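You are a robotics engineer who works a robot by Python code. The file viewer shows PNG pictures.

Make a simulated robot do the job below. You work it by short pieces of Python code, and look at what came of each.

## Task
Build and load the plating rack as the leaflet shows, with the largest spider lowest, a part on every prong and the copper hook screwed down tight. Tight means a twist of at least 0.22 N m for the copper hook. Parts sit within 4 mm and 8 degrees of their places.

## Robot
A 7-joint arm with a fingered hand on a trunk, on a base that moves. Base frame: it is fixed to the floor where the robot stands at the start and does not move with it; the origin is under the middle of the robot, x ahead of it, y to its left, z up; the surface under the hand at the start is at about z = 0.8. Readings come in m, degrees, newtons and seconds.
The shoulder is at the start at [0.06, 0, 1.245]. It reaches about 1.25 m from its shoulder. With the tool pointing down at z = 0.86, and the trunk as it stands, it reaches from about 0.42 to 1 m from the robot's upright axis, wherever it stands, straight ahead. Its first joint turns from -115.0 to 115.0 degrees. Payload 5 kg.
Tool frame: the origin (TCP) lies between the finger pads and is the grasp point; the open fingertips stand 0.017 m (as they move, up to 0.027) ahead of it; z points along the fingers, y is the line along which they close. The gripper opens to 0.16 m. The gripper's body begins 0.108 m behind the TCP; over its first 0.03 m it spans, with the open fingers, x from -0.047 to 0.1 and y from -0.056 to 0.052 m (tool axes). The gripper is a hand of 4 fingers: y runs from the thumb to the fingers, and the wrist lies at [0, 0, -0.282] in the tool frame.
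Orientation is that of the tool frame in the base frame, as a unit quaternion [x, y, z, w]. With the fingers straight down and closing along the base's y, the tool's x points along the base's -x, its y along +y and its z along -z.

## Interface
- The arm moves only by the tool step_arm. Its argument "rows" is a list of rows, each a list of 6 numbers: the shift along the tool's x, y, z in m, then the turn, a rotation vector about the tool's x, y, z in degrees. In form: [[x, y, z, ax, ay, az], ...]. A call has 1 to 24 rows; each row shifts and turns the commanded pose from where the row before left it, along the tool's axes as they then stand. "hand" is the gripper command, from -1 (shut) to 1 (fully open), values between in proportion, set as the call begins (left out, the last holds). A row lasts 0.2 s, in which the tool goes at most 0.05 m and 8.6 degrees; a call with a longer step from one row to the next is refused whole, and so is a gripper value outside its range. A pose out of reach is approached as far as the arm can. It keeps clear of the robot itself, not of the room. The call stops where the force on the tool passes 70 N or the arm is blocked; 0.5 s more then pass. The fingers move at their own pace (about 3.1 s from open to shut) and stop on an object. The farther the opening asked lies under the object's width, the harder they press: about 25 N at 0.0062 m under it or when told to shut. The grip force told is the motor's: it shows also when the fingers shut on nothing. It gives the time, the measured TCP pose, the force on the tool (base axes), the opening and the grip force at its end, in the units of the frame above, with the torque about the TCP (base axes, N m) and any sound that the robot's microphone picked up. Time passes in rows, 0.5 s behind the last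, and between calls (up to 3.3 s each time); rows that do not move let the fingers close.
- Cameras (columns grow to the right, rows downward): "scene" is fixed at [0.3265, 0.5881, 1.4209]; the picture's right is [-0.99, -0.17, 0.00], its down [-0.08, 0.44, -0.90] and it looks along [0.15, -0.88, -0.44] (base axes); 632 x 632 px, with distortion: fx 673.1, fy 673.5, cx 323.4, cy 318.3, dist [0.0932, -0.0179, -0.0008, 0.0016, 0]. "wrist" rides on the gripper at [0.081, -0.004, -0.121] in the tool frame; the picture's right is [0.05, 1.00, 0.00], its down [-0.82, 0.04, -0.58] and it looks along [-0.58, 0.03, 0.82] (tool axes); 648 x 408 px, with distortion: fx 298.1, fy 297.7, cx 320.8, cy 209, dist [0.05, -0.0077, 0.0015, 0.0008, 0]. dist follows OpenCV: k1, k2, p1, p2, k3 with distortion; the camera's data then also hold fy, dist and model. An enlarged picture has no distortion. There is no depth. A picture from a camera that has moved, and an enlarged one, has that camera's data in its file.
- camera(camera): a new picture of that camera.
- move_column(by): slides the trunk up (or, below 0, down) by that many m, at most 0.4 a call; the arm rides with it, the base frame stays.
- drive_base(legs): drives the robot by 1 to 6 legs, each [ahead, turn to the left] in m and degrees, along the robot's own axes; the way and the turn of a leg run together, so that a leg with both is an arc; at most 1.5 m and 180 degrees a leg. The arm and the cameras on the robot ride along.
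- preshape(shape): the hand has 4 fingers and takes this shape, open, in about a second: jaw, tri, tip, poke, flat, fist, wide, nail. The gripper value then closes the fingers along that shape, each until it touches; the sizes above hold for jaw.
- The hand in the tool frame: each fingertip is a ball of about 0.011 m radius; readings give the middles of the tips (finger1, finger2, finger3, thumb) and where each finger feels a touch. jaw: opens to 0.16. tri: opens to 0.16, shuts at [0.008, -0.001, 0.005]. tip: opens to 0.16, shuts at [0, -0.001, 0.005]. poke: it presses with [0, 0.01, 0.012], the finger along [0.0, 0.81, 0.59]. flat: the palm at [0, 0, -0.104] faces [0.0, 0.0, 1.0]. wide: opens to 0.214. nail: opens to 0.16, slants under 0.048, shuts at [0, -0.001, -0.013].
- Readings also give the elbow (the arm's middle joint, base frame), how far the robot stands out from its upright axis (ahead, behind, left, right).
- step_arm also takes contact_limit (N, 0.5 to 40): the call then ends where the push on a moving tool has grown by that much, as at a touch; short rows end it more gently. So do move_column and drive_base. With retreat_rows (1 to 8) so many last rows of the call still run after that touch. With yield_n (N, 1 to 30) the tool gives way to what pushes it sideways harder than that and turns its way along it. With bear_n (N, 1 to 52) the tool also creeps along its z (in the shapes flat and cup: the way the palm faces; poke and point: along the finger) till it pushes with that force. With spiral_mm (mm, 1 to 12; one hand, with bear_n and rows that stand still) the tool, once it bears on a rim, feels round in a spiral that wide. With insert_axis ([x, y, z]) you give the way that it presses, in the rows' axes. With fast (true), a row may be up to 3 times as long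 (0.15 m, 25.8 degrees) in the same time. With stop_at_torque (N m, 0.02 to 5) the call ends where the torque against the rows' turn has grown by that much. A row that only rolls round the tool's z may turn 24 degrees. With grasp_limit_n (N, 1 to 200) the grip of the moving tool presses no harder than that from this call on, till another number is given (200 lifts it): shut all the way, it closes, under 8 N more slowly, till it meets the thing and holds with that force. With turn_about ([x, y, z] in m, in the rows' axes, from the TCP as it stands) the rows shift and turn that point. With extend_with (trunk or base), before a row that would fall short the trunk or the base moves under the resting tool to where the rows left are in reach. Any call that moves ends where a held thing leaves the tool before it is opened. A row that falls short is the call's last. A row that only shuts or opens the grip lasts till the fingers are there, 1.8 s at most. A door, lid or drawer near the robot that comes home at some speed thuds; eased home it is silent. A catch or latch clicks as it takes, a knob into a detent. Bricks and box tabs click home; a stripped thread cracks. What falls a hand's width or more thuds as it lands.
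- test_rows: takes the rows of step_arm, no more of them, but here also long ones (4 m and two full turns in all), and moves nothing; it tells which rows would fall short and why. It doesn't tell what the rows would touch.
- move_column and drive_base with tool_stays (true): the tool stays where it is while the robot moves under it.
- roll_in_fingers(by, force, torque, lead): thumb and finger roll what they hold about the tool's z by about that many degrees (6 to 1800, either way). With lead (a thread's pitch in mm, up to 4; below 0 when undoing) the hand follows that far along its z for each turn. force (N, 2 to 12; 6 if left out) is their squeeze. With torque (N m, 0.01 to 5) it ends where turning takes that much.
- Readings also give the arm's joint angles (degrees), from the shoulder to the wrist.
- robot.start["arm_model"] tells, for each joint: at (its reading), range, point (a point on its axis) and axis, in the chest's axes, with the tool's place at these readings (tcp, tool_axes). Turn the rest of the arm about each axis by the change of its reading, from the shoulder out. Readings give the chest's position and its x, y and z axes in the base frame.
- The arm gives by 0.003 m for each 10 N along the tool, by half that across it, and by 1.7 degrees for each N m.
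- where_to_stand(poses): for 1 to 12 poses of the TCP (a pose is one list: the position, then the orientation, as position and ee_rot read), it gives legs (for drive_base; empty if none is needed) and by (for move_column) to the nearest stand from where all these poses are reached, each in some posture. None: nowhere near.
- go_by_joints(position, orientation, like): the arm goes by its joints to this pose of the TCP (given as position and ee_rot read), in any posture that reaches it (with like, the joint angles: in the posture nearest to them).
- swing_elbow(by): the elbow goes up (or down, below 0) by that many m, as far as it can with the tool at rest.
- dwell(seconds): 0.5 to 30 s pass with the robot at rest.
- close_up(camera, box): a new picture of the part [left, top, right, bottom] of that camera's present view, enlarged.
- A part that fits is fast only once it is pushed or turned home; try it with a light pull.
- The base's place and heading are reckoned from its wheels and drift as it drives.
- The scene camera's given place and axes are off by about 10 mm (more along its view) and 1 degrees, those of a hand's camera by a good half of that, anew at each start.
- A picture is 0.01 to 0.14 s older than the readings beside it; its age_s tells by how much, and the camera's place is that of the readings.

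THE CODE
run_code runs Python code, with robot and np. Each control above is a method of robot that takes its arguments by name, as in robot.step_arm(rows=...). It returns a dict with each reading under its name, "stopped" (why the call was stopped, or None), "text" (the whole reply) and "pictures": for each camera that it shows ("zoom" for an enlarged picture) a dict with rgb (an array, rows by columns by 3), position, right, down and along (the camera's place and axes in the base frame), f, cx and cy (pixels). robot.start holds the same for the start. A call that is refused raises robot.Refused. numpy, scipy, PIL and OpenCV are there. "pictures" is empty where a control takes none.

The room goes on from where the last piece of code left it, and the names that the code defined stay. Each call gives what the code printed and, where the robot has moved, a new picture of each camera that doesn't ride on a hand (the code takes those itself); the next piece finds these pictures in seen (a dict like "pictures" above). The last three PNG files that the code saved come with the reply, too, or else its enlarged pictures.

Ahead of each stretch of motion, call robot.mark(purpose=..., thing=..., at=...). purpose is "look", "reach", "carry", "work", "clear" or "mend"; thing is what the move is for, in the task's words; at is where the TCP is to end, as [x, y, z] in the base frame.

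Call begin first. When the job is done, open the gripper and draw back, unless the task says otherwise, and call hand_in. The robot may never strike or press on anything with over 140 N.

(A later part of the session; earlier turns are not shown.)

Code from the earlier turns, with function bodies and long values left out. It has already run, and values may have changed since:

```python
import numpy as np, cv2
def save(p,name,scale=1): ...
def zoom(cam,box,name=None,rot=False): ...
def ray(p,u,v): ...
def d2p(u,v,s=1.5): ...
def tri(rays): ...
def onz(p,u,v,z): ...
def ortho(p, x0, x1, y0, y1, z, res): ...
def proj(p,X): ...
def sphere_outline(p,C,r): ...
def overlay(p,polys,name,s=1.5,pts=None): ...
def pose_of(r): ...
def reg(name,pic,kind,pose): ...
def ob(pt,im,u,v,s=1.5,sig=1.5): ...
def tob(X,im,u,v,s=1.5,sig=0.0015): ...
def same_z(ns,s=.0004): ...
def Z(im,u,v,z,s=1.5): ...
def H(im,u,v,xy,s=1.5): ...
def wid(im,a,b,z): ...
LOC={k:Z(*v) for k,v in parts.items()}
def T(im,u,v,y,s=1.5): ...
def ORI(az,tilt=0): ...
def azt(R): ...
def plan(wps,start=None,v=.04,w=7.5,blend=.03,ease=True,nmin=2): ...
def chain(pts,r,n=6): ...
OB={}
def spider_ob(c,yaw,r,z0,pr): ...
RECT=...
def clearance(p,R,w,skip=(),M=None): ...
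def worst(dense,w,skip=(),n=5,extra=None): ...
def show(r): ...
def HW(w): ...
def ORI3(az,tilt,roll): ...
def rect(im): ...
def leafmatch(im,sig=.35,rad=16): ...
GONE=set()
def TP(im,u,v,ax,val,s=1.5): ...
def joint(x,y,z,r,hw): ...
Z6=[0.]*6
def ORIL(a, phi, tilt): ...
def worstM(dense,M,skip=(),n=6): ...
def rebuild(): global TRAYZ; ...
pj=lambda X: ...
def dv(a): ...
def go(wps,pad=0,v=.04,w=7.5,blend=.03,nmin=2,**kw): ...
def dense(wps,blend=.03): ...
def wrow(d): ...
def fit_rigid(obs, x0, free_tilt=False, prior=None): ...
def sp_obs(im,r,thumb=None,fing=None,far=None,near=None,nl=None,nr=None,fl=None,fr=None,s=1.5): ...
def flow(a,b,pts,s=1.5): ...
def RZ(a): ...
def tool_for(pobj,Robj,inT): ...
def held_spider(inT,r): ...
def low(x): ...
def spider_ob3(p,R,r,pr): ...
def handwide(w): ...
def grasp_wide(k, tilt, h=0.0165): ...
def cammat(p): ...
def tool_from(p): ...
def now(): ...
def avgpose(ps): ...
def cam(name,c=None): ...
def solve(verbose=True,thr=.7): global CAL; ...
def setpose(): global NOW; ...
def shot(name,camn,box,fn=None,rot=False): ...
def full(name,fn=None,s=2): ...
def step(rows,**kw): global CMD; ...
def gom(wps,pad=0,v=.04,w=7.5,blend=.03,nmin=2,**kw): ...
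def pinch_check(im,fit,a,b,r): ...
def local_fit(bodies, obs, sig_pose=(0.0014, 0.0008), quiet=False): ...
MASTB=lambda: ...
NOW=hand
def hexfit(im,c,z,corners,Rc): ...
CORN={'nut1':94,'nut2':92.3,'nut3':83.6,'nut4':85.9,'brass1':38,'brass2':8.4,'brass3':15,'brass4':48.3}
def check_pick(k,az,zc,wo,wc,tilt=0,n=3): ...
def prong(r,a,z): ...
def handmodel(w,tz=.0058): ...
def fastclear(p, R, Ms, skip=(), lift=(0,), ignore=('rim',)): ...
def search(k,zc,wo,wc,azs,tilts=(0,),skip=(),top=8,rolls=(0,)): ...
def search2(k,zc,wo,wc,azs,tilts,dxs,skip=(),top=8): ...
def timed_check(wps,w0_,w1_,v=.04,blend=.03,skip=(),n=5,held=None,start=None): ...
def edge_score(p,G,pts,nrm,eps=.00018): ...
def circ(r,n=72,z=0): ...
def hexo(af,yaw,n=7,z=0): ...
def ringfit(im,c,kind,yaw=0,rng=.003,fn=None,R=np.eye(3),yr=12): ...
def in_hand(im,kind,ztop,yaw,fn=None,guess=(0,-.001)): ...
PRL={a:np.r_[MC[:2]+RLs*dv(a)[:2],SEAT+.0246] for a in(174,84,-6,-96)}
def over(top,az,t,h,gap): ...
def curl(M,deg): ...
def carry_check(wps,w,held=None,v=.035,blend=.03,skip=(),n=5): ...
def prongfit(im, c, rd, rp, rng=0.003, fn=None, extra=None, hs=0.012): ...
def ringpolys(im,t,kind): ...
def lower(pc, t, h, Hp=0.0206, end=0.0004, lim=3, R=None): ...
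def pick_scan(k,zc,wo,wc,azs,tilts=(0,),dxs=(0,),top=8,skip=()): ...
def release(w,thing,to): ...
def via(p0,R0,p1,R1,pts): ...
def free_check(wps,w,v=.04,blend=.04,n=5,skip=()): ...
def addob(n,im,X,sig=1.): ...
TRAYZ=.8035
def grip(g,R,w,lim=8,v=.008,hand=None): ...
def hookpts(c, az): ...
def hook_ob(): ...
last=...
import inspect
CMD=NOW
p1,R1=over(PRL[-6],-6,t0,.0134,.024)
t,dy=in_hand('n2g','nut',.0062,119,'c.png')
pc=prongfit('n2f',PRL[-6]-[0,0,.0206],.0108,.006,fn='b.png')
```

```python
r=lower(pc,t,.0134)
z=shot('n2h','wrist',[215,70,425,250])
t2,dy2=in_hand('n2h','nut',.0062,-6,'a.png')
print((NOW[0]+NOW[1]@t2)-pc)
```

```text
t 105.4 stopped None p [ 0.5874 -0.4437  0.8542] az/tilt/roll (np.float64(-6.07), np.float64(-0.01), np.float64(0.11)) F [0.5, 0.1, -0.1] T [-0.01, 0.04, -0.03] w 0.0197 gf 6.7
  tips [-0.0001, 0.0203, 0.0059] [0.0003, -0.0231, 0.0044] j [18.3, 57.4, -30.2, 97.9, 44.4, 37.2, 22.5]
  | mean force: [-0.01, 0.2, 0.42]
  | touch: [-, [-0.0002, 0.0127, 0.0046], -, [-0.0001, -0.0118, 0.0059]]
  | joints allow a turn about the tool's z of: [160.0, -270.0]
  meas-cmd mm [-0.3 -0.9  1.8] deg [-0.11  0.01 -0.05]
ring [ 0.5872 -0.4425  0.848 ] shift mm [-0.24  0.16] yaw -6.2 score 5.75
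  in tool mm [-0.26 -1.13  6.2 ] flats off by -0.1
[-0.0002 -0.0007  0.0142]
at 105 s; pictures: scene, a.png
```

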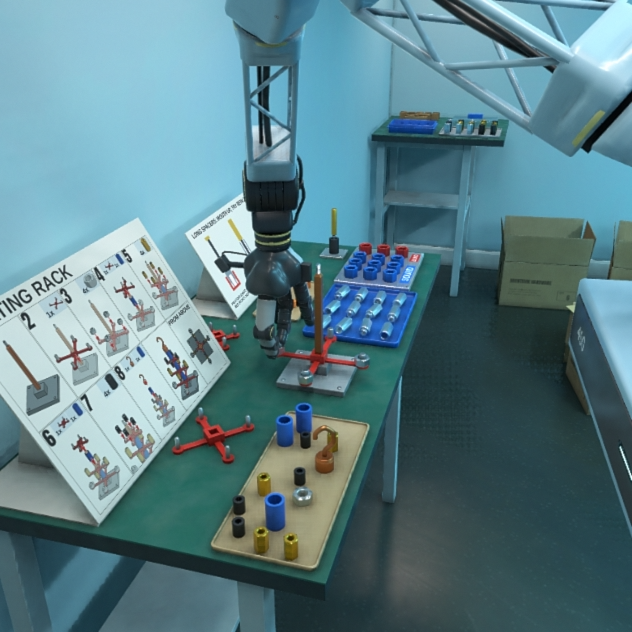

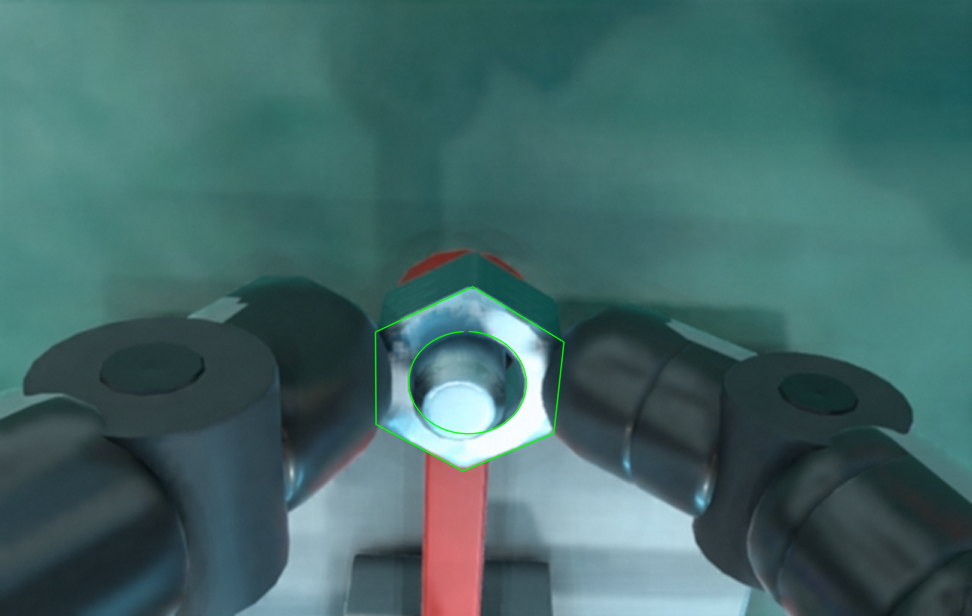

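```python
release(.032,'third steel nut',NOW[0]+[0,0,.05])
z=shot('n2i','wrist',[215,70,425,250])
cc,yy=ringfit('n2i',pc+[0,0,.0134],'nut',-6,fn='a.png')
OB['n-6']=[(PRL[-6][0],PRL[-6][1],.014,.83,.8474)]
print(LOC['nut3'],CORN)
for az in(83,23,-37,-97,143,203):
    pick_scan('nut3',TRAYZ+.0134,.029,.02,[az-8,az-4,az,az+4,az+8],top=5)
    print()
```

```text
t 107.1 stopped None p [ 0.5875 -0.4436  0.8542] az/tilt/roll (np.float64(-6.07), np.float64(-0.01), np.float64(0.11)) F [0.1, -0.5, 0.5] T [0.01, 0.02, -0.01] w 0.0305 gf 0.0
  tips [0.0003, 0.0269, 0.0072] [0.0005, -0.0285, 0.0034] j [18.3, 57.3, -30.2, 97.9, 44.4, 37.2, 22.5]
  | mean force: [-0.04, 0.06, 0.02]
  | joints allow a turn about the tool's z of: [160.0, -270.0]
  meas-cmd mm [-0.2 -0.8  1.8] deg [-0.11  0.01 -0.05]
ring [ 0.5868 -0.4425  0.8472] shift mm [-0.57 -0.68] yaw -6.1 score 6.53
[ 0.4741 -0.109   0.8161] {'nut1': 94, 'nut2': 92.3, 'nut3': 83, 'nut4': 85.9, 'brass1': 38, 'brass2': 8.4, 'brass3': 15, 'brass4': 48.3}
    (91, 0, 0, -5.9, 'f2-brass2', -1.5, 'f1-blk3')
    (79, 0, 0, -6.1, 'f2-brass2', 2.5, 'f2-brass2')
    (87, 0, 0, -6.4, 'f2-brass2', 1.8, 'f1-blk3')
    (83, 0, 0, -6.6, 'f2-brass2', 2.2, 'f2-brass2')
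    (75, 0, 0, -6.7, 'f2-brass2', 2.3, 'f2-brass2')

    (31, 0, 0, -9.3, 'f2-blk2', -3.0, 'f2-blk2')
    (27, 0, 0, -11.2, 'f2-blk2', -3.7, 'f2-blk2')
    (23, 0, 0, -12.8, 'f2-blk2', -4.2, 'f2-blk2')
    (15, 0, 0, -13.6, 'f2-blk2', -8.7, 'f3-hook')
    (19, 0, 0, -13.7, 'f2-blk2', -6.3, 'f3-hook')

    (-45, 0, 0, -6.6, 'th-blue3', -7.4, 'f1-hook')
    (-33, 0, 0, -8.7, 'f1-hook', -10.1, 'f1-hook')
    (-37, 0, 0, -9.4, 'f1-hook', -13.0, 'f1-hook')
    (-41, 0, 0, -8.5, 'th-blue3', -13.1, 'f1-hook')
    (-29, 0, 0, -13.8, 'f1-brass1', -7.6, 'f1-hook')

    (-105, 0, 0, -0.9, 'th-brass2', 5.9, 'th-brass2')
    (-89, 0, 0, -1.3, 'th-brass2', 5.7, 'th-brass2')
    (-101, 0, 0, -1.6, 'th-brass2', 5.5, 'th-brass2')
    (-93, 0, 0, -1.8, 'th-brass2', 5.4, 'th-brass2')
    (-97, 0, 0, -1.9, 'th-brass2', 5.3, 'th-brass2')

    (135, 0, 0, -5.4, 'f2-blue3', -7.2, 'f1-brass3')
    (151, 0, 0, -12.8, 'f2-blue3', -10.0, 'f3-blk4')
    (147, 0, 0, -11.7, 'f2-blue3', -13.2, 'f1-brass3')
    (139, 0, 0, -8.8, 'f2-blue3', -13.5, 'f1-brass3')
    (143, 0, 0, -10.8, 'f2-blue3', -19.3, 'f1-brass3')

    (211, 0, 0, -10.1, 'th-blk2', -4.9, 'th-blk2')
    (207, 0, 0, -11.6, 'th-blk2', -10.2, 'f3-brass4')
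    (195, 0, 0, -13.3, 'th-blk2', -9.6, 'f3-brass4')
    (199, 0, 0, -13.4, 'th-blk2', -16.0, 'f3-brass4')
    (203, 0, 0, -12.7, 'th-blk2', -16.6, 'f3-brass4')
at 107 s; pictures: scene, a.png
```

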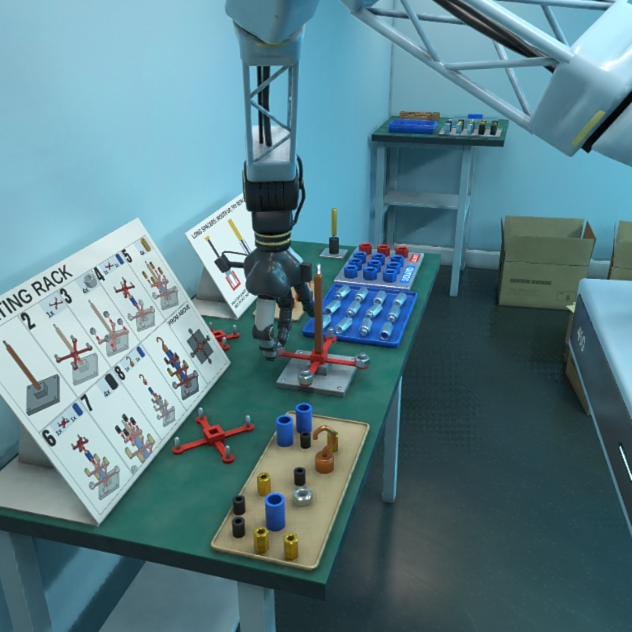

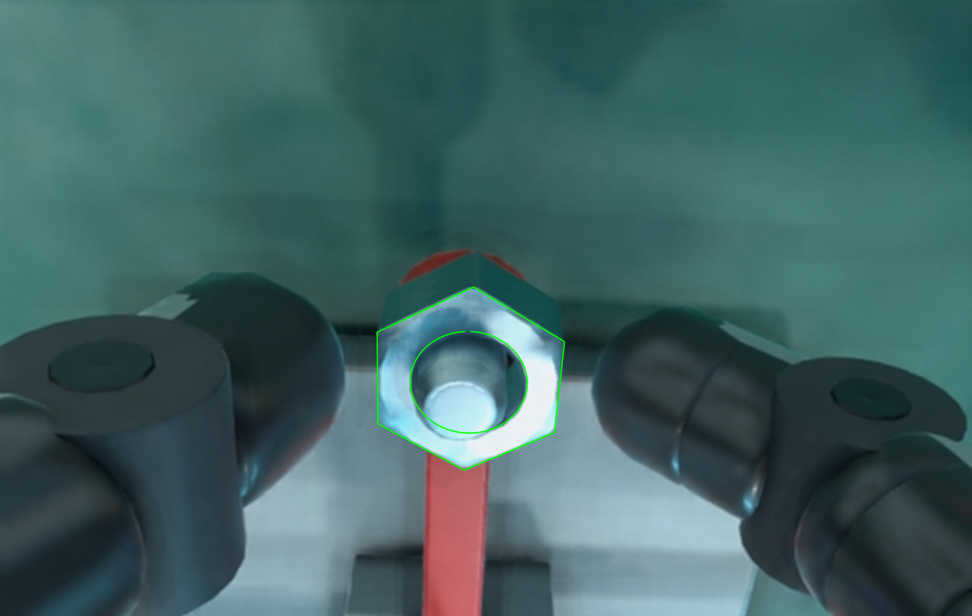

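```python
p0,R0=CMD
R1=ORI(-97);p1=np.array([*LOC['nut3'][:2],.858])-R1@[0,-.002,0]
wps=via(p0,R0,p1,R1,[(p0+[0,0,.05],0.0),((.580,-.34,.915),.2),((.49,-.13,.915),.95)])
rows=free_check(wps,.030,v=.045,n=8)
```

```text
16 rows [('f3-mast', -17.4), ('f1-mast', -1.8), ('f2-n-6', 1.0), ('th-n-6', 1.1), ('palm-mast', 7.7), ('f2-Lr', 8.7), ('th-Lr', 9.0), ('th-brass2', 16.5)]
at 107 s; pictures: none, as the robot has not moved
```

```python
wps=via(p0,R0,p1,R1,[(p0+[0,0,.05],0.0),((.592,-.33,.915),.04),((.49,-.13,.915),.93)])
rows=free_check(wps,.030,v=.045,n=8)
```

```text
18 rows [('f3-mast', -2.1), ('f2-n-6', 1.0), ('th-n-6', 1.1), ('palm-mast', 7.7), ('f2-Lr', 8.7), ('th-Lr', 9.0), ('th-brass2', 16.5), ('th-mast', 22.9)]
at 107 s; pictures: none, as the robot has not moved
```

```python
wps=via(p0,R0,p1,R1,[(p0+[0,0,.05],0.0),((.596,-.36,.915),.0),((.575,-.27,.915),.25),((.485,-.125,.905),.95)])
rows=free_check(wps,.030,v=.045,n=8)
```

```text
17 rows [('f3-mast', -2.4), ('f2-n-6', 1.0), ('th-n-6', 1.1), ('palm-mast', 7.7), ('f2-Lr', 8.7), ('th-Lr', 9.0), ('th-brass2', 16.5), ('th-mast', 22.9)]
at 107 s; pictures: none, as the robot has not moved
```

```python
wps=via(p0,R0,p1,R1,[(p0+[0,0,.05],0.0),((.597,-.30,.915),.0),((.56,-.20,.915),.4),((.485,-.118,.905),.95)])
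rows=free_check(wps,.030,v=.048,n=8)
def minclear(wps,w,v=.045,blend=.04,skip=(),start=None,M=None):
    rows,_,d=plan(wps,start=CMD if start is None else start,v=v,blend=blend)
    return [q for q in worstM(d,handmodel(w) if M is None else M,skip,12) if not q[0].endswith('table')]
q=minclear(wps,.030,skip=('n-6',))
if q[0][1]>5:
    robot.mark(purpose='reach',thing='fourth steel nut',at=[float(p1[0]),float(p1[1]),.822])
    r=step(rows,hand=HW(.028))
    z=shot('n3a','wrist',[160,40,450,240])
    c,y=ringfit('n3a',[*LOC['nut3'][:2],TRAYZ+.0134],'nut',83,fn='a.png')
    cb,yb=ringfit('n3a',[*LOC['brass2'][:2],TRAYZ+.028],'bra',8.4,fn='b.png')
    im=full('wrist','w.png')
```

```text
18 rows [('f2-n-6', 1.0), ('th-n-6', 1.1), ('palm-mast', 7.7), ('f2-Lr', 8.7), ('th-Lr', 9.0), ('th-brass2', 16.5), ('f3-mast', 22.8), ('th-mast', 22.9)]
t 111.2 stopped None p [ 0.4718 -0.109   0.8579] az/tilt/roll (np.float64(262.87), np.float64(0.02), np.float64(-0.32)) F [0.2, -0.2, -0.2] T [-0.04, -0.01, 0.04] w 0.0285 gf 0.1
  tips [0.0001, 0.0238, 0.0057] [0.0, -0.0277, 0.0044] j [-18.2, 48.1, -36.0, 136.6, 87.7, 25.9, 92.0]
  | joints allow a turn about the tool's z of: [80.0, -360.0]
  meas-cmd mm [-0.3 -0.2 -0.1] deg [-0.02 -0.32 -0.13]
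ring [ 0.4739 -0.1099  0.8169] shift mm [-0.17 -0.83] yaw 80.0 score 6.76
ring [ 0.5269 -0.1161  0.8315] shift mm [-0.93 -1.28] yaw 9.7 score 4.16
at 111 s; pictures: scene, a.png, b.png, w.png
```

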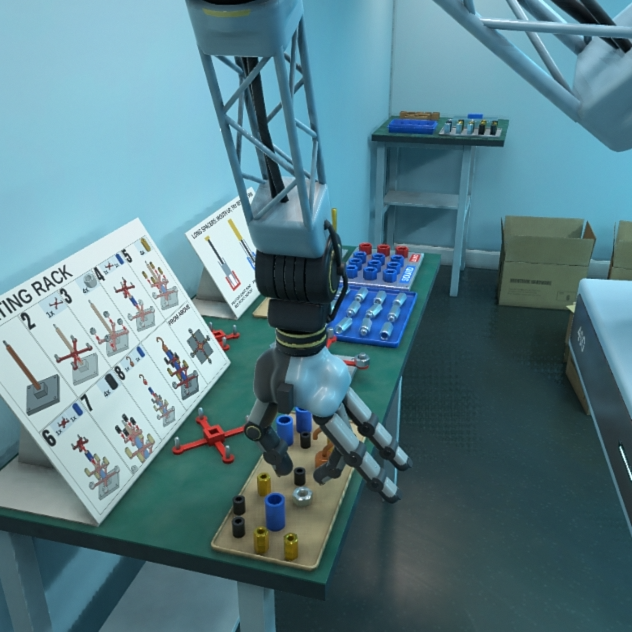

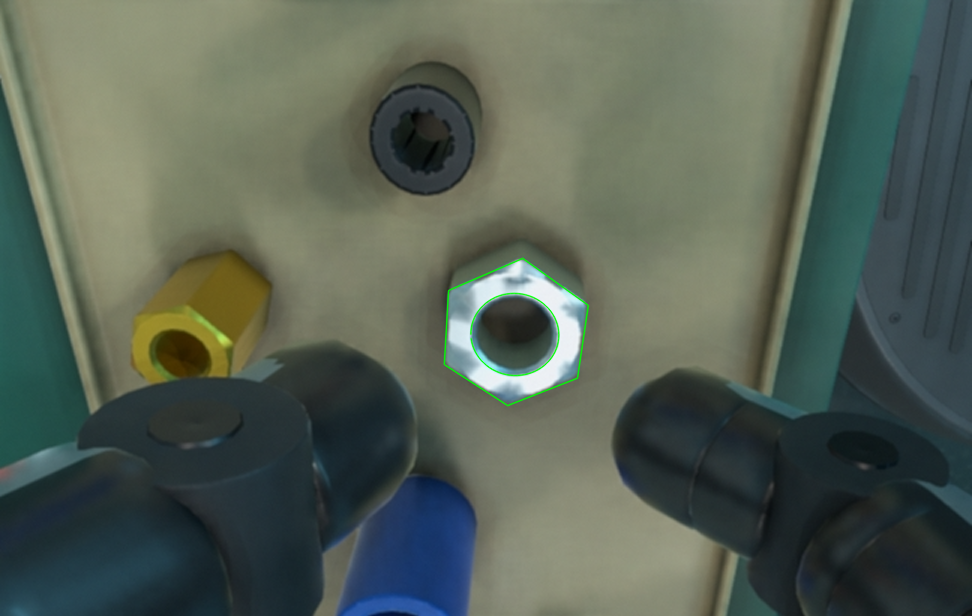

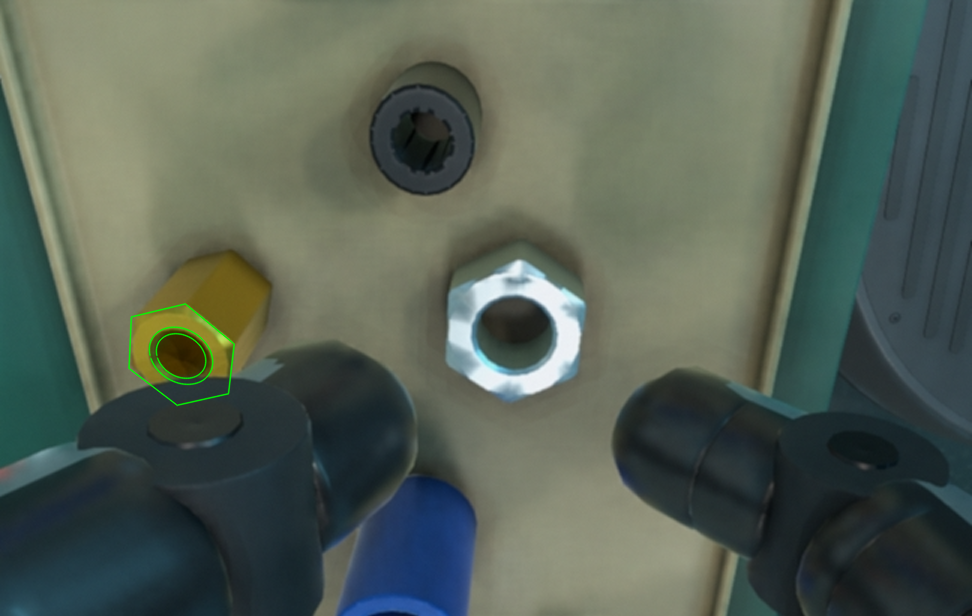

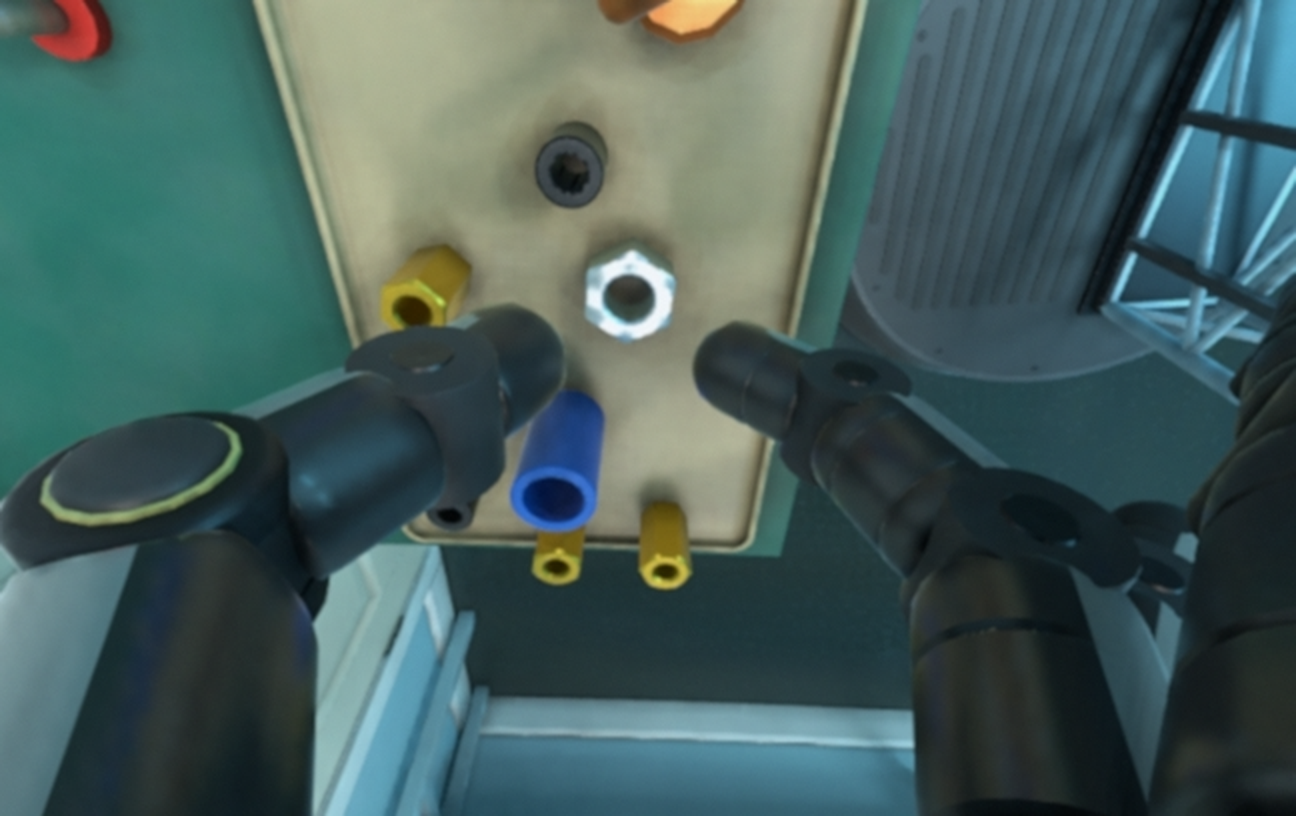

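```python
R=ORI(-103);g=np.array([c[0],c[1],.8285])-R@[0,-.0024,0]
r=gom([(g+[0,0,.008],R),(g,R)],v=.012,blend=.004)
z=shot('n3b','wrist',[160,70,450,270])
c,y=ringfit('n3b',c,'nut',y,fn='a.png');print(NOW[1].T@(c-NOW[0]),azt(NOW[1]),last['contact_force'],last['fingertips'])
im=full('wrist','w.png')
```

```text
t 112.4 stopped None p [ 0.4729 -0.1084  0.8292] az/tilt/roll (np.float64(257.09), np.float64(0.12), np.float64(0.34)) F [-0.3, 1.1, -0.3] T [-0.02, 0.01, -0.03] w 0.0285 gf 0.0
  tips [0.0001, 0.0238, 0.0057] [0.0, -0.0277, 0.0044] j [-16.5, 51.7, -33.7, 135.0, 92.2, 25.9, 94.3]
  | joints allow a turn about the tool's z of: [80.0, -270.0]
  meas-cmd mm [1.2 0.4 0.3] deg [ 0.07  0.01 -0.01]
ring [ 0.474  -0.1081  0.8169] shift mm [0.12 1.75] yaw 79.8 score 6.98
[-0.0005 -0.0008  0.0121] (np.float64(257.12), np.float64(0.11), np.float64(0.3)) [-0.3, 1.1, -0.3] [[0.0298, 0.1231, -0.0126], [0.0001, 0.0238, 0.0057], [-0.0301, 0.1215, -0.0124], [0.0, -0.0277, 0.0044]]
at 112 s; pictures: scene, a.png, w.png
```

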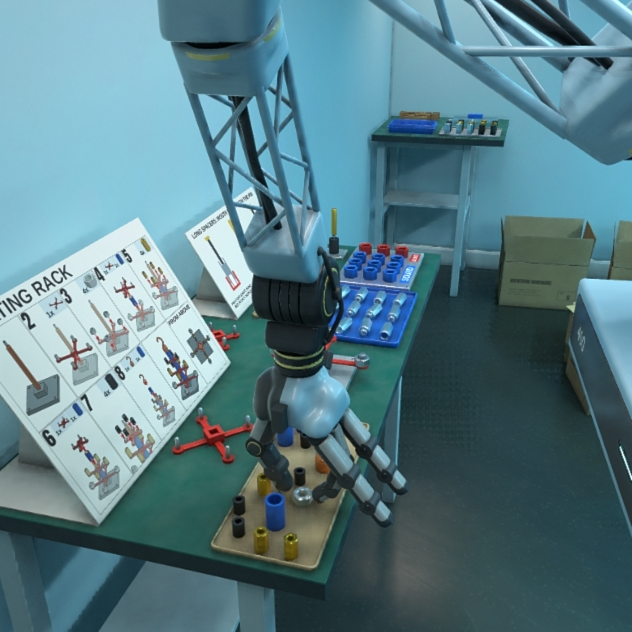

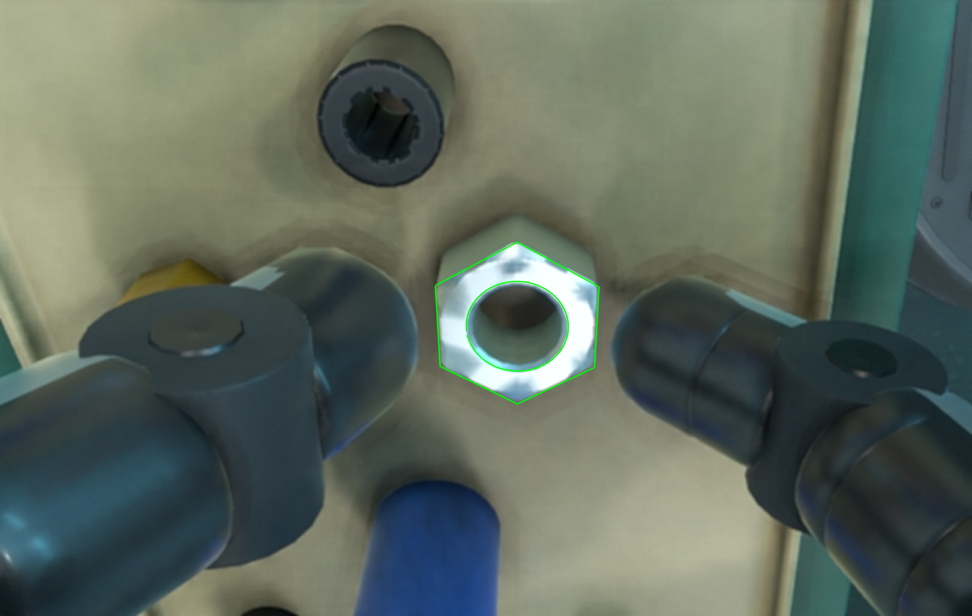

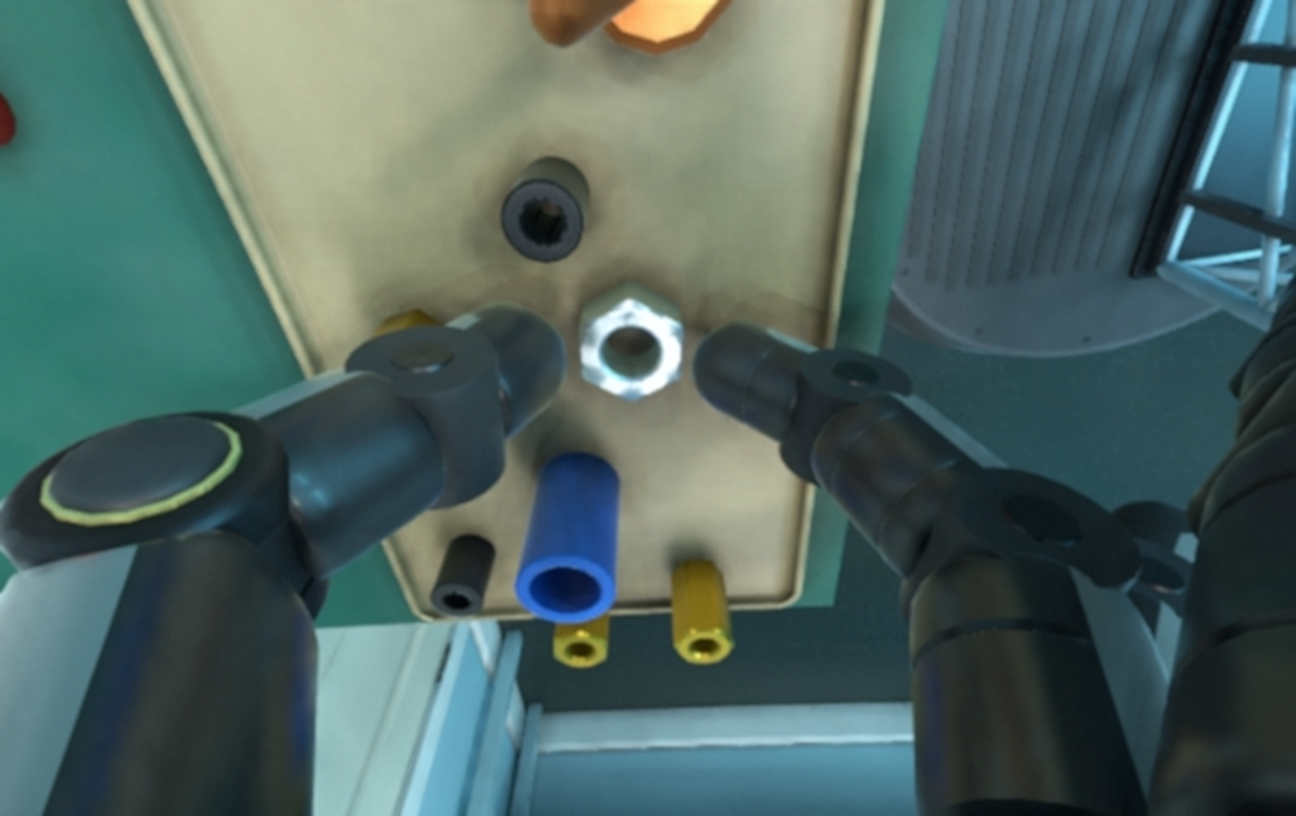

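```python
rows=[[-.0004,.0011,.002,0,0,0],[0,.0004,.0025,0,0,0],[0,0,.0015,0,0,0],[0,0,.001,0,0,0],Z6]
r=step(rows,contact_limit=2.5)
z=shot('n3c','wrist',[160,70,450,270])
c,y=ringfit('n3c',c,'nut',y,fn='a.png');print(NOW[1].T@(c-NOW[0]),azt(NOW[1]),last['contact_force'],last['fingertips'])
```

```text
t 113.9 stopped stopped in row 5: the force on the tool changed by as much as was asked; the commanded pose now lies on the row's line, as far along as the tool got p [ 0.4724 -0.1084  0.8224] az/tilt/roll (np.float64(257.09), np.float64(0.14), np.float64(0.18)) F [0.1, 1.7, 2.4] T [-0.02, -0.07, 0.0] w 0.0272 gf 0.0
  tips [0.0001, 0.0238, 0.0057] [0.0, -0.0253, 0.0048] j [-16.2, 52.5, -33.3, 134.9, 94.2, 25.9, 92.5]
  | touch: [-, -, -, [0.0008, -0.0301, 0.0182]]
  | joints allow a turn about the tool's z of: [80.0, -270.0]
  | stopped in row 5: the force on the tool changed by as much as was asked; the commanded pose now lies on the row's line, as far along as the tool got
ring [ 0.474  -0.1082  0.8169] shift mm [-0.04 -0.13] yaw 81.6 score 6.74
[-0.0008 -0.002   0.0059] (np.float64(257.1), np.float64(0.02), np.float64(0.2)) [0.1, 1.7, 2.4] [[0.0298, 0.1231, -0.0126], [0.0001, 0.0238, 0.0057], [-0.0301, 0.1215, -0.0124], [0.0, -0.0253, 0.0048]]
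at 114 s; pictures: scene, a.png
```

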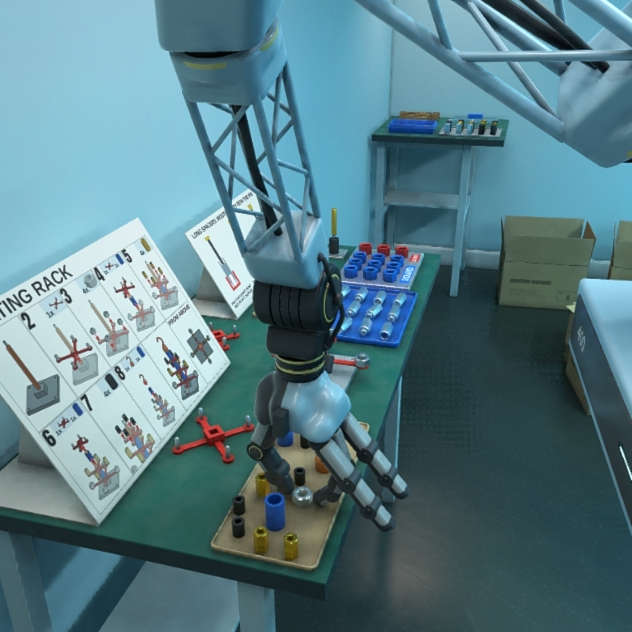

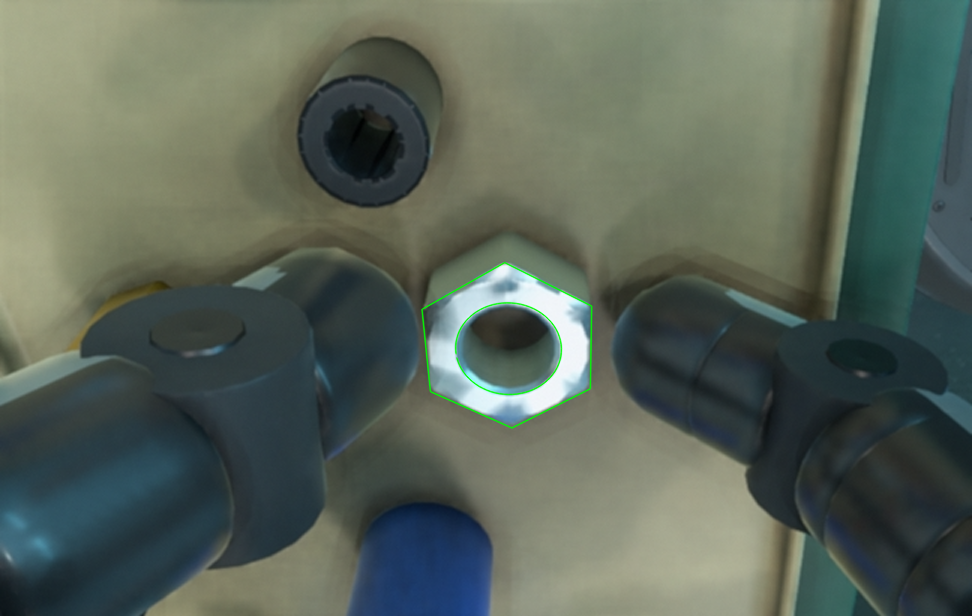

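```python
robot.mark(purpose='carry',thing='fourth steel nut',at=[.503,-.512,.854])
r=step([Z6,Z6],hand=HW(.012),grasp_limit_n=7)
z=shot('n3d','wrist',[215,90,425,250])
t,dy=in_hand('n3d','nut',.006,80,'a.png')
p0,R0=CMD
for az in(-66,-96,-36,-6):
    p1,R1=over(PRL[-96],az-dy,t,.0134,.024)
    M=curl(handmodel(.022),15)
    print(az,[q for q in worstM(([p1,p1-[0,0,.044]],[R1,R1]),M,('nut3',),8) if not q[0].endswith('table')][:5])
```

```text
t 115.3 stopped None p [ 0.4725 -0.1084  0.8223] az/tilt/roll (np.float64(257.09), np.float64(0.14), np.float64(0.18)) F [0.4, 0.5, 2.3] T [-0.03, -0.08, -0.02] w 0.0195 gf 7.1
  tips [0.0001, 0.0191, 0.0059] [-0.0001, -0.0226, 0.0039] j [-16.2, 52.5, -33.3, 134.9, 94.3, 25.9, 92.4]
  | mean force: [0.55, -0.45, 2.38]
  | touch: [-, [-0.0002, 0.0123, 0.0064], -, [0.0003, -0.0165, 0.0086]]
  | joints allow a turn about the tool's z of: [80.0, -270.0]
  meas-cmd mm [ 0.6  0.2 -0.5] deg [ 0.11 -0.04 -0.01]
ring [ 0.4732 -0.108   0.8166] shift mm [0.27 0.86] yaw 81.0 score 6.25
  in tool mm [-0.9  -1.08  6.  ] flats off by 3.9
-66 [('th-Lr', 3.9), ('f2-Lr', 6.1), ('palm-mast', 13.7), ('th-mast', 23.0), ('f2-mast', 29.2)]
-96 [('th-Lr', 3.9), ('f2-Lr', 6.1), ('palm-mast', 9.2), ('f3-n174', 18.6), ('th-mast', 24.6)]
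-36 [('palm-mast', 2.1), ('th-Lr', 3.9), ('f2-Lr', 6.1), ('th-mast', 22.9), ('f2-mast', 34.4)]
-6 [('th-mast', 1.2), ('th-Lr', 1.5), ('f2-Lr', 6.1), ('palm-mast', 14.6), ('f2-mast', 36.1)]
at 115 s; pictures: scene, a.png
```

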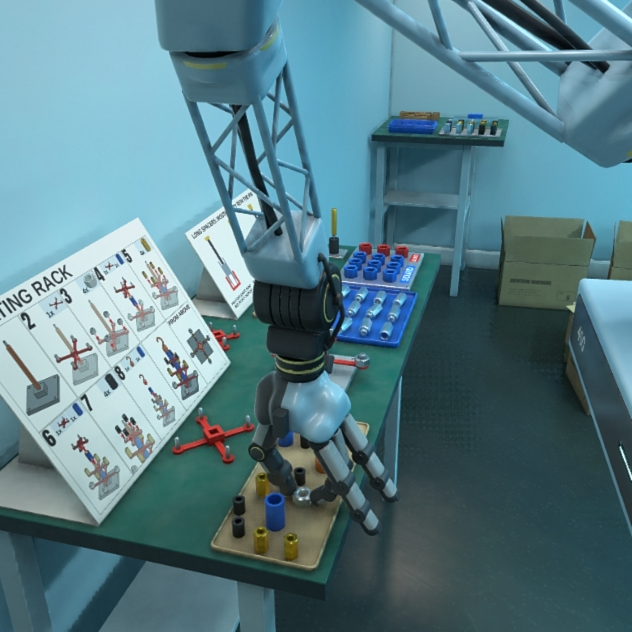

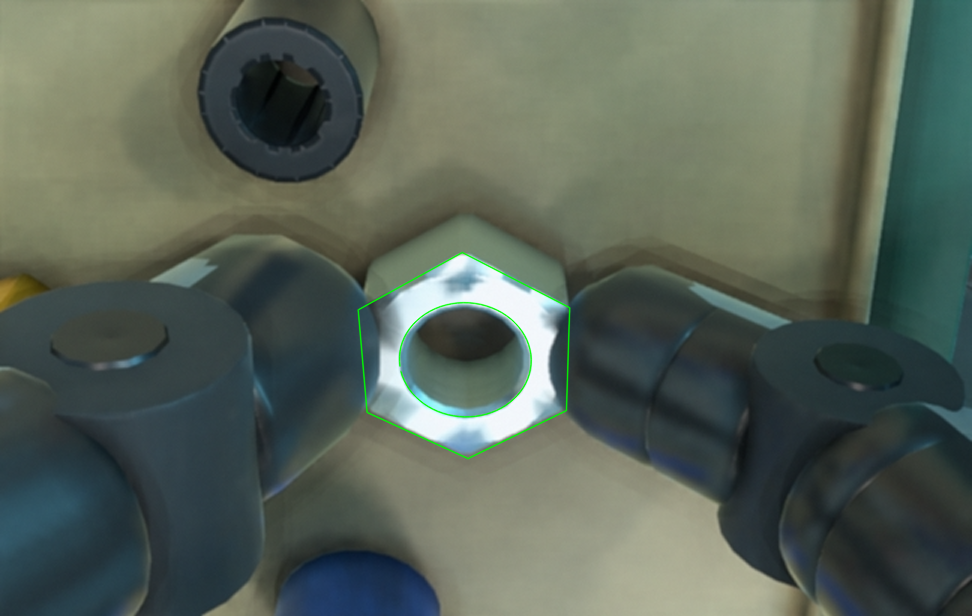

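```python
p1,R1=over(PRL[-96],-66-dy,t,.0134,.024)
wps=via(p0,R0,p1,R1,[(p0+[0,0,.08],0.0),((.43,-.28,.915),.5),((.405,-.45,.912),1.),((.455,-.528,.905),1.)])
rows=carry_check(wps,.022,held=[[0,-.001,.012,.014]],v=.032,blend=.05,skip=('nut3',),n=8)
rows,_,_=plan(wps,start=CMD,v=.032,blend=[.03,.06,.06,.03])
print(len(rows),robot.test_rows(rows=rows)['text'])
```

```text
19 rows [('th-brass2', 3.8), ('held-hook', 6.2), ('th-blk2', 11.1), ('f2-rim', 12.0), ('held-blk2', 15.6), ('th-mast', 16.5)]
19 every row is in reach
fingertips at the last pose, as now bent (base frame): [[0.41, -0.578, 0.9], [0.483, -0.52, 0.892], [0.392, -0.521, 0.898], [0.524, -0.505, 0.894]]
at 115 s; pictures: scene
```

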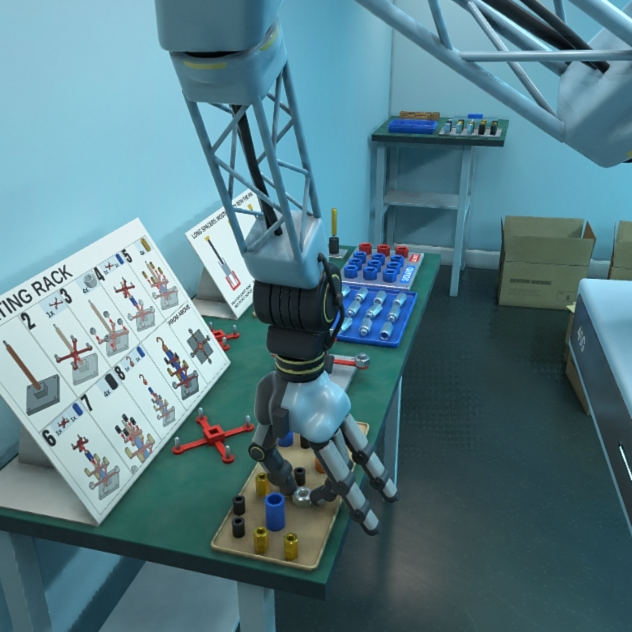

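```python
wps=via(p0,R0,p1,R1,[(p0+[0,0,.097],0.0),((.425,-.28,.92),.5),((.40,-.455,.912),1.),((.455,-.532,.905),1.)])
carry_check(wps,.022,held=[[0,-.001,.012,.014]],v=.032,blend=.05,skip=('nut3',),n=8)
r=go(wps,v=.032,blend=[.03,.06,.06,.03])
GONE.add('nut3');OB.pop('nut3',None)
z=shot('n3f','wrist',[215,50,425,230])
t,dy=in_hand('n3f','nut',.006,-66,'a.png')
pc=prongfit('n3f',PRL[-96]-[0,0,.0206],.0108,.006,fn='b.png');print(NOW[0]+NOW[1]@t)
```

```text
20 rows [('th-brass2', 3.8), ('th-blk2', 11.1), ('f2-rim', 12.0), ('held-blk2', 15.6), ('held-Lr', 18.0), ('held-hook', 18.4)]
t 119.7 stopped None p [ 0.5025 -0.5121  0.8982] az/tilt/roll (np.float64(-69.89), np.float64(-0.13), np.float64(0.19)) F [-0.1, 0.0, -0.1] T [0.02, 0.04, 0.04] w 0.0194 gf 7.0
  tips [0.0001, 0.0191, 0.0059] [-0.0001, -0.0226, 0.0039] j [17.9, 58.1, -44.1, 100.7, 55.3, 45.6, 69.6]
  | touch: [-, [0.0003, 0.0106, 0.0051], -, [0.0002, -0.0131, 0.0061]]
  | joints allow a turn about the tool's z of: [110.0, -330.0]
  meas-cmd mm [0.1 1.  0.4] deg [-0.19  0.13  0.01]
ring [ 0.5042 -0.5114  0.8923] shift mm [0.08 0.86] yaw -67.2 score 5.52
  in tool mm [-0.78 -1.37  6.  ] flats off by 2.7
prong [ 0.5042 -0.5107  0.8338] shift mm [1.14 1.2 ] score 5.46
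[ 0.5042 -0.5114  0.8923]
at 120 s; pictures: scene, a.png, b.png
```

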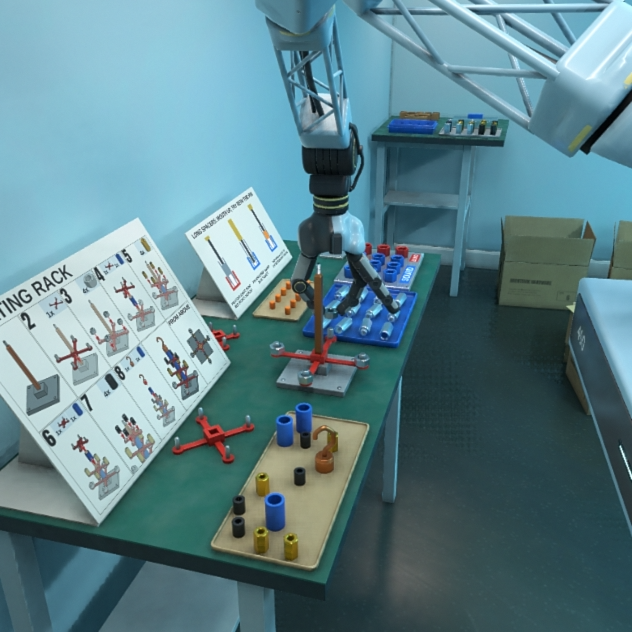

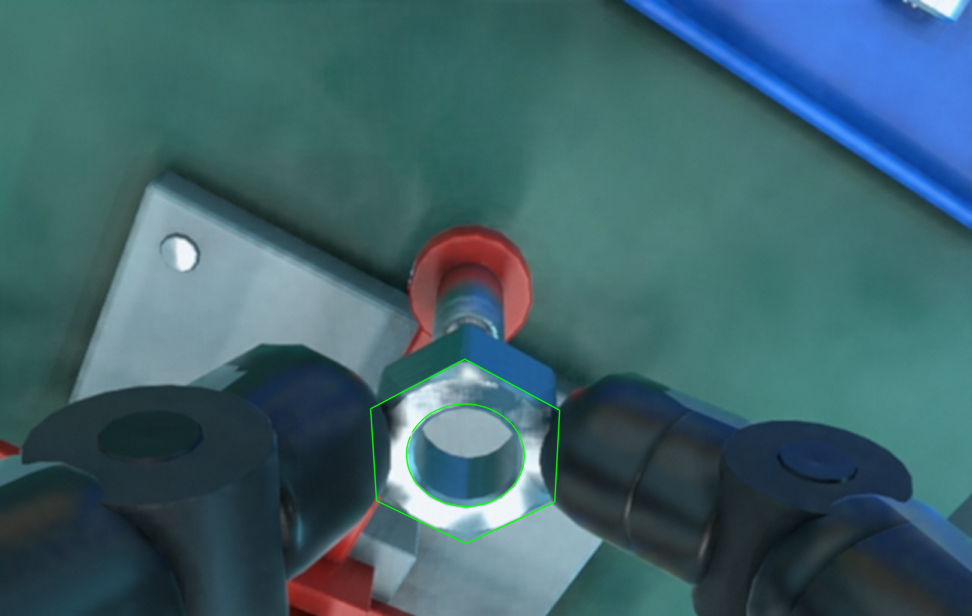

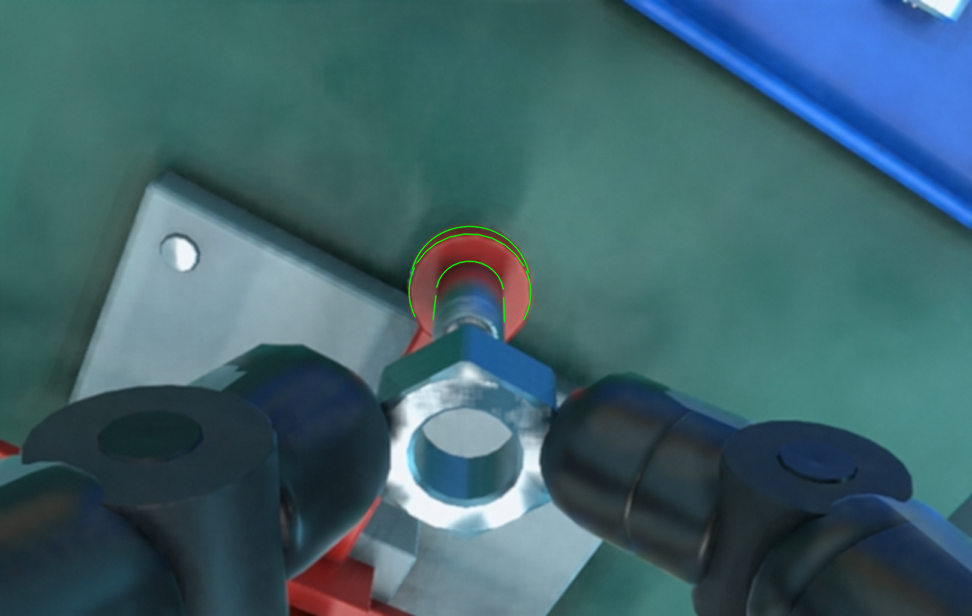

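```python
r=lower(pc,t,.0134)
z=shot('n3h','wrist',[215,70,425,250])
t2,dy2=in_hand('n3h','nut',.006,-66,'a.png')
print((NOW[0]+NOW[1]@t2)-pc)
```

```text
t 122.5 stopped None p [ 0.5015 -0.5128  0.8524] az/tilt/roll (np.float64(-69.89), np.float64(-0.23), np.float64(0.12)) F [-0.1, -0.5, 1.6] T [-0.01, -0.04, 0.04] w 0.0194 gf 7.3
  tips [0.0001, 0.0191, 0.0059] [-0.0001, -0.0226, 0.0039] j [19.4, 61.5, -41.6, 99.9, 58.5, 43.0, 67.5]
  | mean force: [0.09, -0.26, 0.83]
  | touch: [-, [0.0003, 0.0116, 0.0058], -, [-0.0005, -0.013, 0.0056]]
  | joints allow a turn about the tool's z of: [110.0, -330.0]
  meas-cmd mm [-1.1 -0.6 -0.7] deg [-0.25  0.04  0.01]
ring [ 0.5023 -0.5119  0.847 ] shift mm [0.09 0.95] yaw -65.4 score 5.49
  in tool mm [-0.86 -1.41  6.  ] flats off by 4.5
[-0.002  -0.0012  0.0132]
at 123 s; pictures: scene, a.png
```

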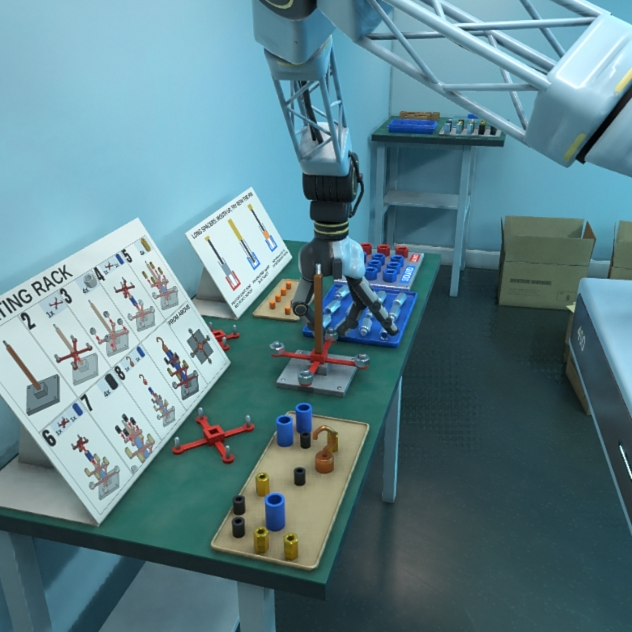

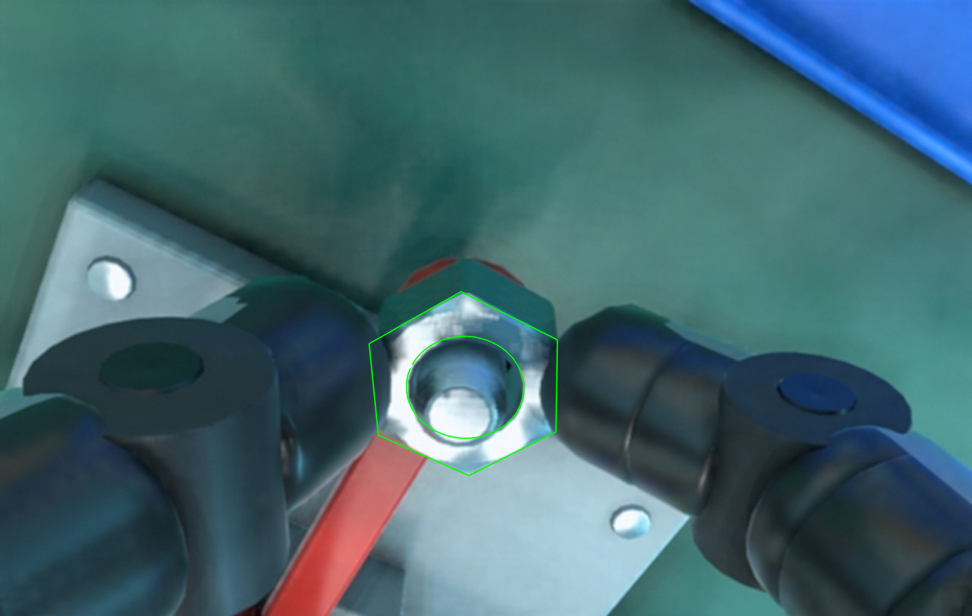

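```python
release(.032,'fourth steel nut',NOW[0]+[0,0,.05])
z=shot('n3i','wrist',[215,70,425,250])
cc,yy=ringfit('n3i',pc+[0,0,.0134],'nut',-66,fn='a.png')
OB['n-96']=[(PRL[-96][0],PRL[-96][1],.014,.83,.8474)]
for k in('blue1','blue2','blue3'):
    print(k);pick_scan(k,TRAYZ+.032,.036,.021,range(-120,221,10),tilts=(30,),top=10)
print(OB['mast'],RECT.keys())
```

```text
t 124.2 stopped None p [ 0.5008 -0.5129  0.8525] az/tilt/roll (np.float64(-69.89), np.float64(-0.23), np.float64(0.12)) F [-0.8, -0.4, -0.9] T [0.0, -0.01, 0.01] w 0.0302 gf 0.0
  tips [0.0002, 0.0272, 0.0073] [0.0005, -0.0289, 0.0046] j [19.5, 61.6, -41.6, 99.8, 58.5, 42.9, 67.5]
  | mean force: [-0.23, -0.26, 0.45]
  | joints allow a turn about the tool's z of: [110.0, -330.0]
  meas-cmd mm [-1.8 -0.7 -0.6] deg [-0.25  0.04  0.01]
ring [ 0.5025 -0.5108  0.8472] shift mm [-1.74 -0.12] yaw -67.1 score 6.51
blue1
    (-110, 30, 0, 13.5, 'idle-table', 13.5, 'idle-table')
    (60, 30, 0, 7.5, 'th-hook', 13.2, 'f1-M')
    (50, 30, 0, 7.1, 'th-blk1', 13.5, 'idle-table')
    (-100, 30, 0, 5.2, 'cam-mast', 5.2, 'cam-mast')
    (90, 30, 0, 4.9, 'f1-M', 5.2, 'f1-M')
    (70, 30, 0, 10.8, 'f1-M', 4.5, 'f1-M')
    (40, 30, 0, 3.5, 'th-blk1', 5.6, 'f3-n84')
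    (100, 30, 0, 3.1, 'f2-blue2', 6.2, 'f2-blue2')
    (-70, 30, 0, 1.6, 'th-blue2', 2.3, 'th-blue2')
    (-120, 30, 0, 11.0, 'f2-blk1', 0.7, 'f3-hook')
blue2
    (30, 30, 0, 8.6, 'th-blk1', 13.0, 'f2-blue1')
    (20, 30, 0, 7.9, 'f3-n84', 9.3, 'f2-blue1')
    (40, 30, 0, 4.6, 'th-blk1', 12.0, 'th-blk1')
    (50, 30, 0, 3.6, 'th-blk1', 10.1, 'th-blk1')
    (60, 30, 0, 1.2, 'th-blk1', 6.6, 'th-blk1')
    (100, 30, 0, 0.1, 'th-blk1', 3.1, 'f1-M')
    (10, 30, 0, -0.2, 'f3-Lr', 5.7, 'f2-blue1')
    (70, 30, 0, -1.0, 'th-blk1', 2.4, 'f1-M')
    (0, 30, 0, -1.0, 'f2-blue1', 2.4, 'f2-blue1')
    (-80, 30, 0, -1.2, 'f2-blk1', 6.2, 'f2-blue1')
blue3
    (90, 30, 0, 10.1, 'f2-blk4', 13.5, 'idle-table')
    (80, 30, 0, 9.8, 'f2-blk3', 13.5, 'idle-table')
    (70, 30, 0, 9.2, 'f2-blk3', 13.5, 'idle-table')
    (-120, 30, 0, 8.8, 'th-blk3', 13.5, 'idle-table')
    (60, 30, 0, 7.7, 'th-brass4', 13.5, 'idle-table')
    (-100, 30, 0, 7.3, 'th-blk3', 13.5, 'idle-table')
    (-110, 30, 0, 7.2, 'th-blk3', 13.5, 'idle-table')
    (100, 30, 0, 7.1, 'f2-blk4', 13.5, 'idle-table')
    (220, 30, 0, 5.5, 'f2-brass4', 13.5, 'idle-table')
    (-90, 30, 0, 5.5, 'th-blk4', 13.5, 'idle-table')
[(np.float64(0.5109145638939692), np.float64(-0.43469246899698766), 0.0075, 0.8, np.float64(0.9922692044881292)), (np.float64(0.5109145638939692), np.float64(-0.43469246899698766), 0.004, 0.8, np.float64(1.0102692044881292)), (np.float64(0.5109145638939692), np.float64(-0.43469246899698766), 0.028, 0.8, np.float64(0.8302692044881292)), (np.float64(0.5109145638939692), np.float64(-0.43469246899698766), 0.07, 0.8, np.float64(0.8122692044881292))] dict_keys(['leaf', 'card'])
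at 124 s; pictures: scene, a.png
```

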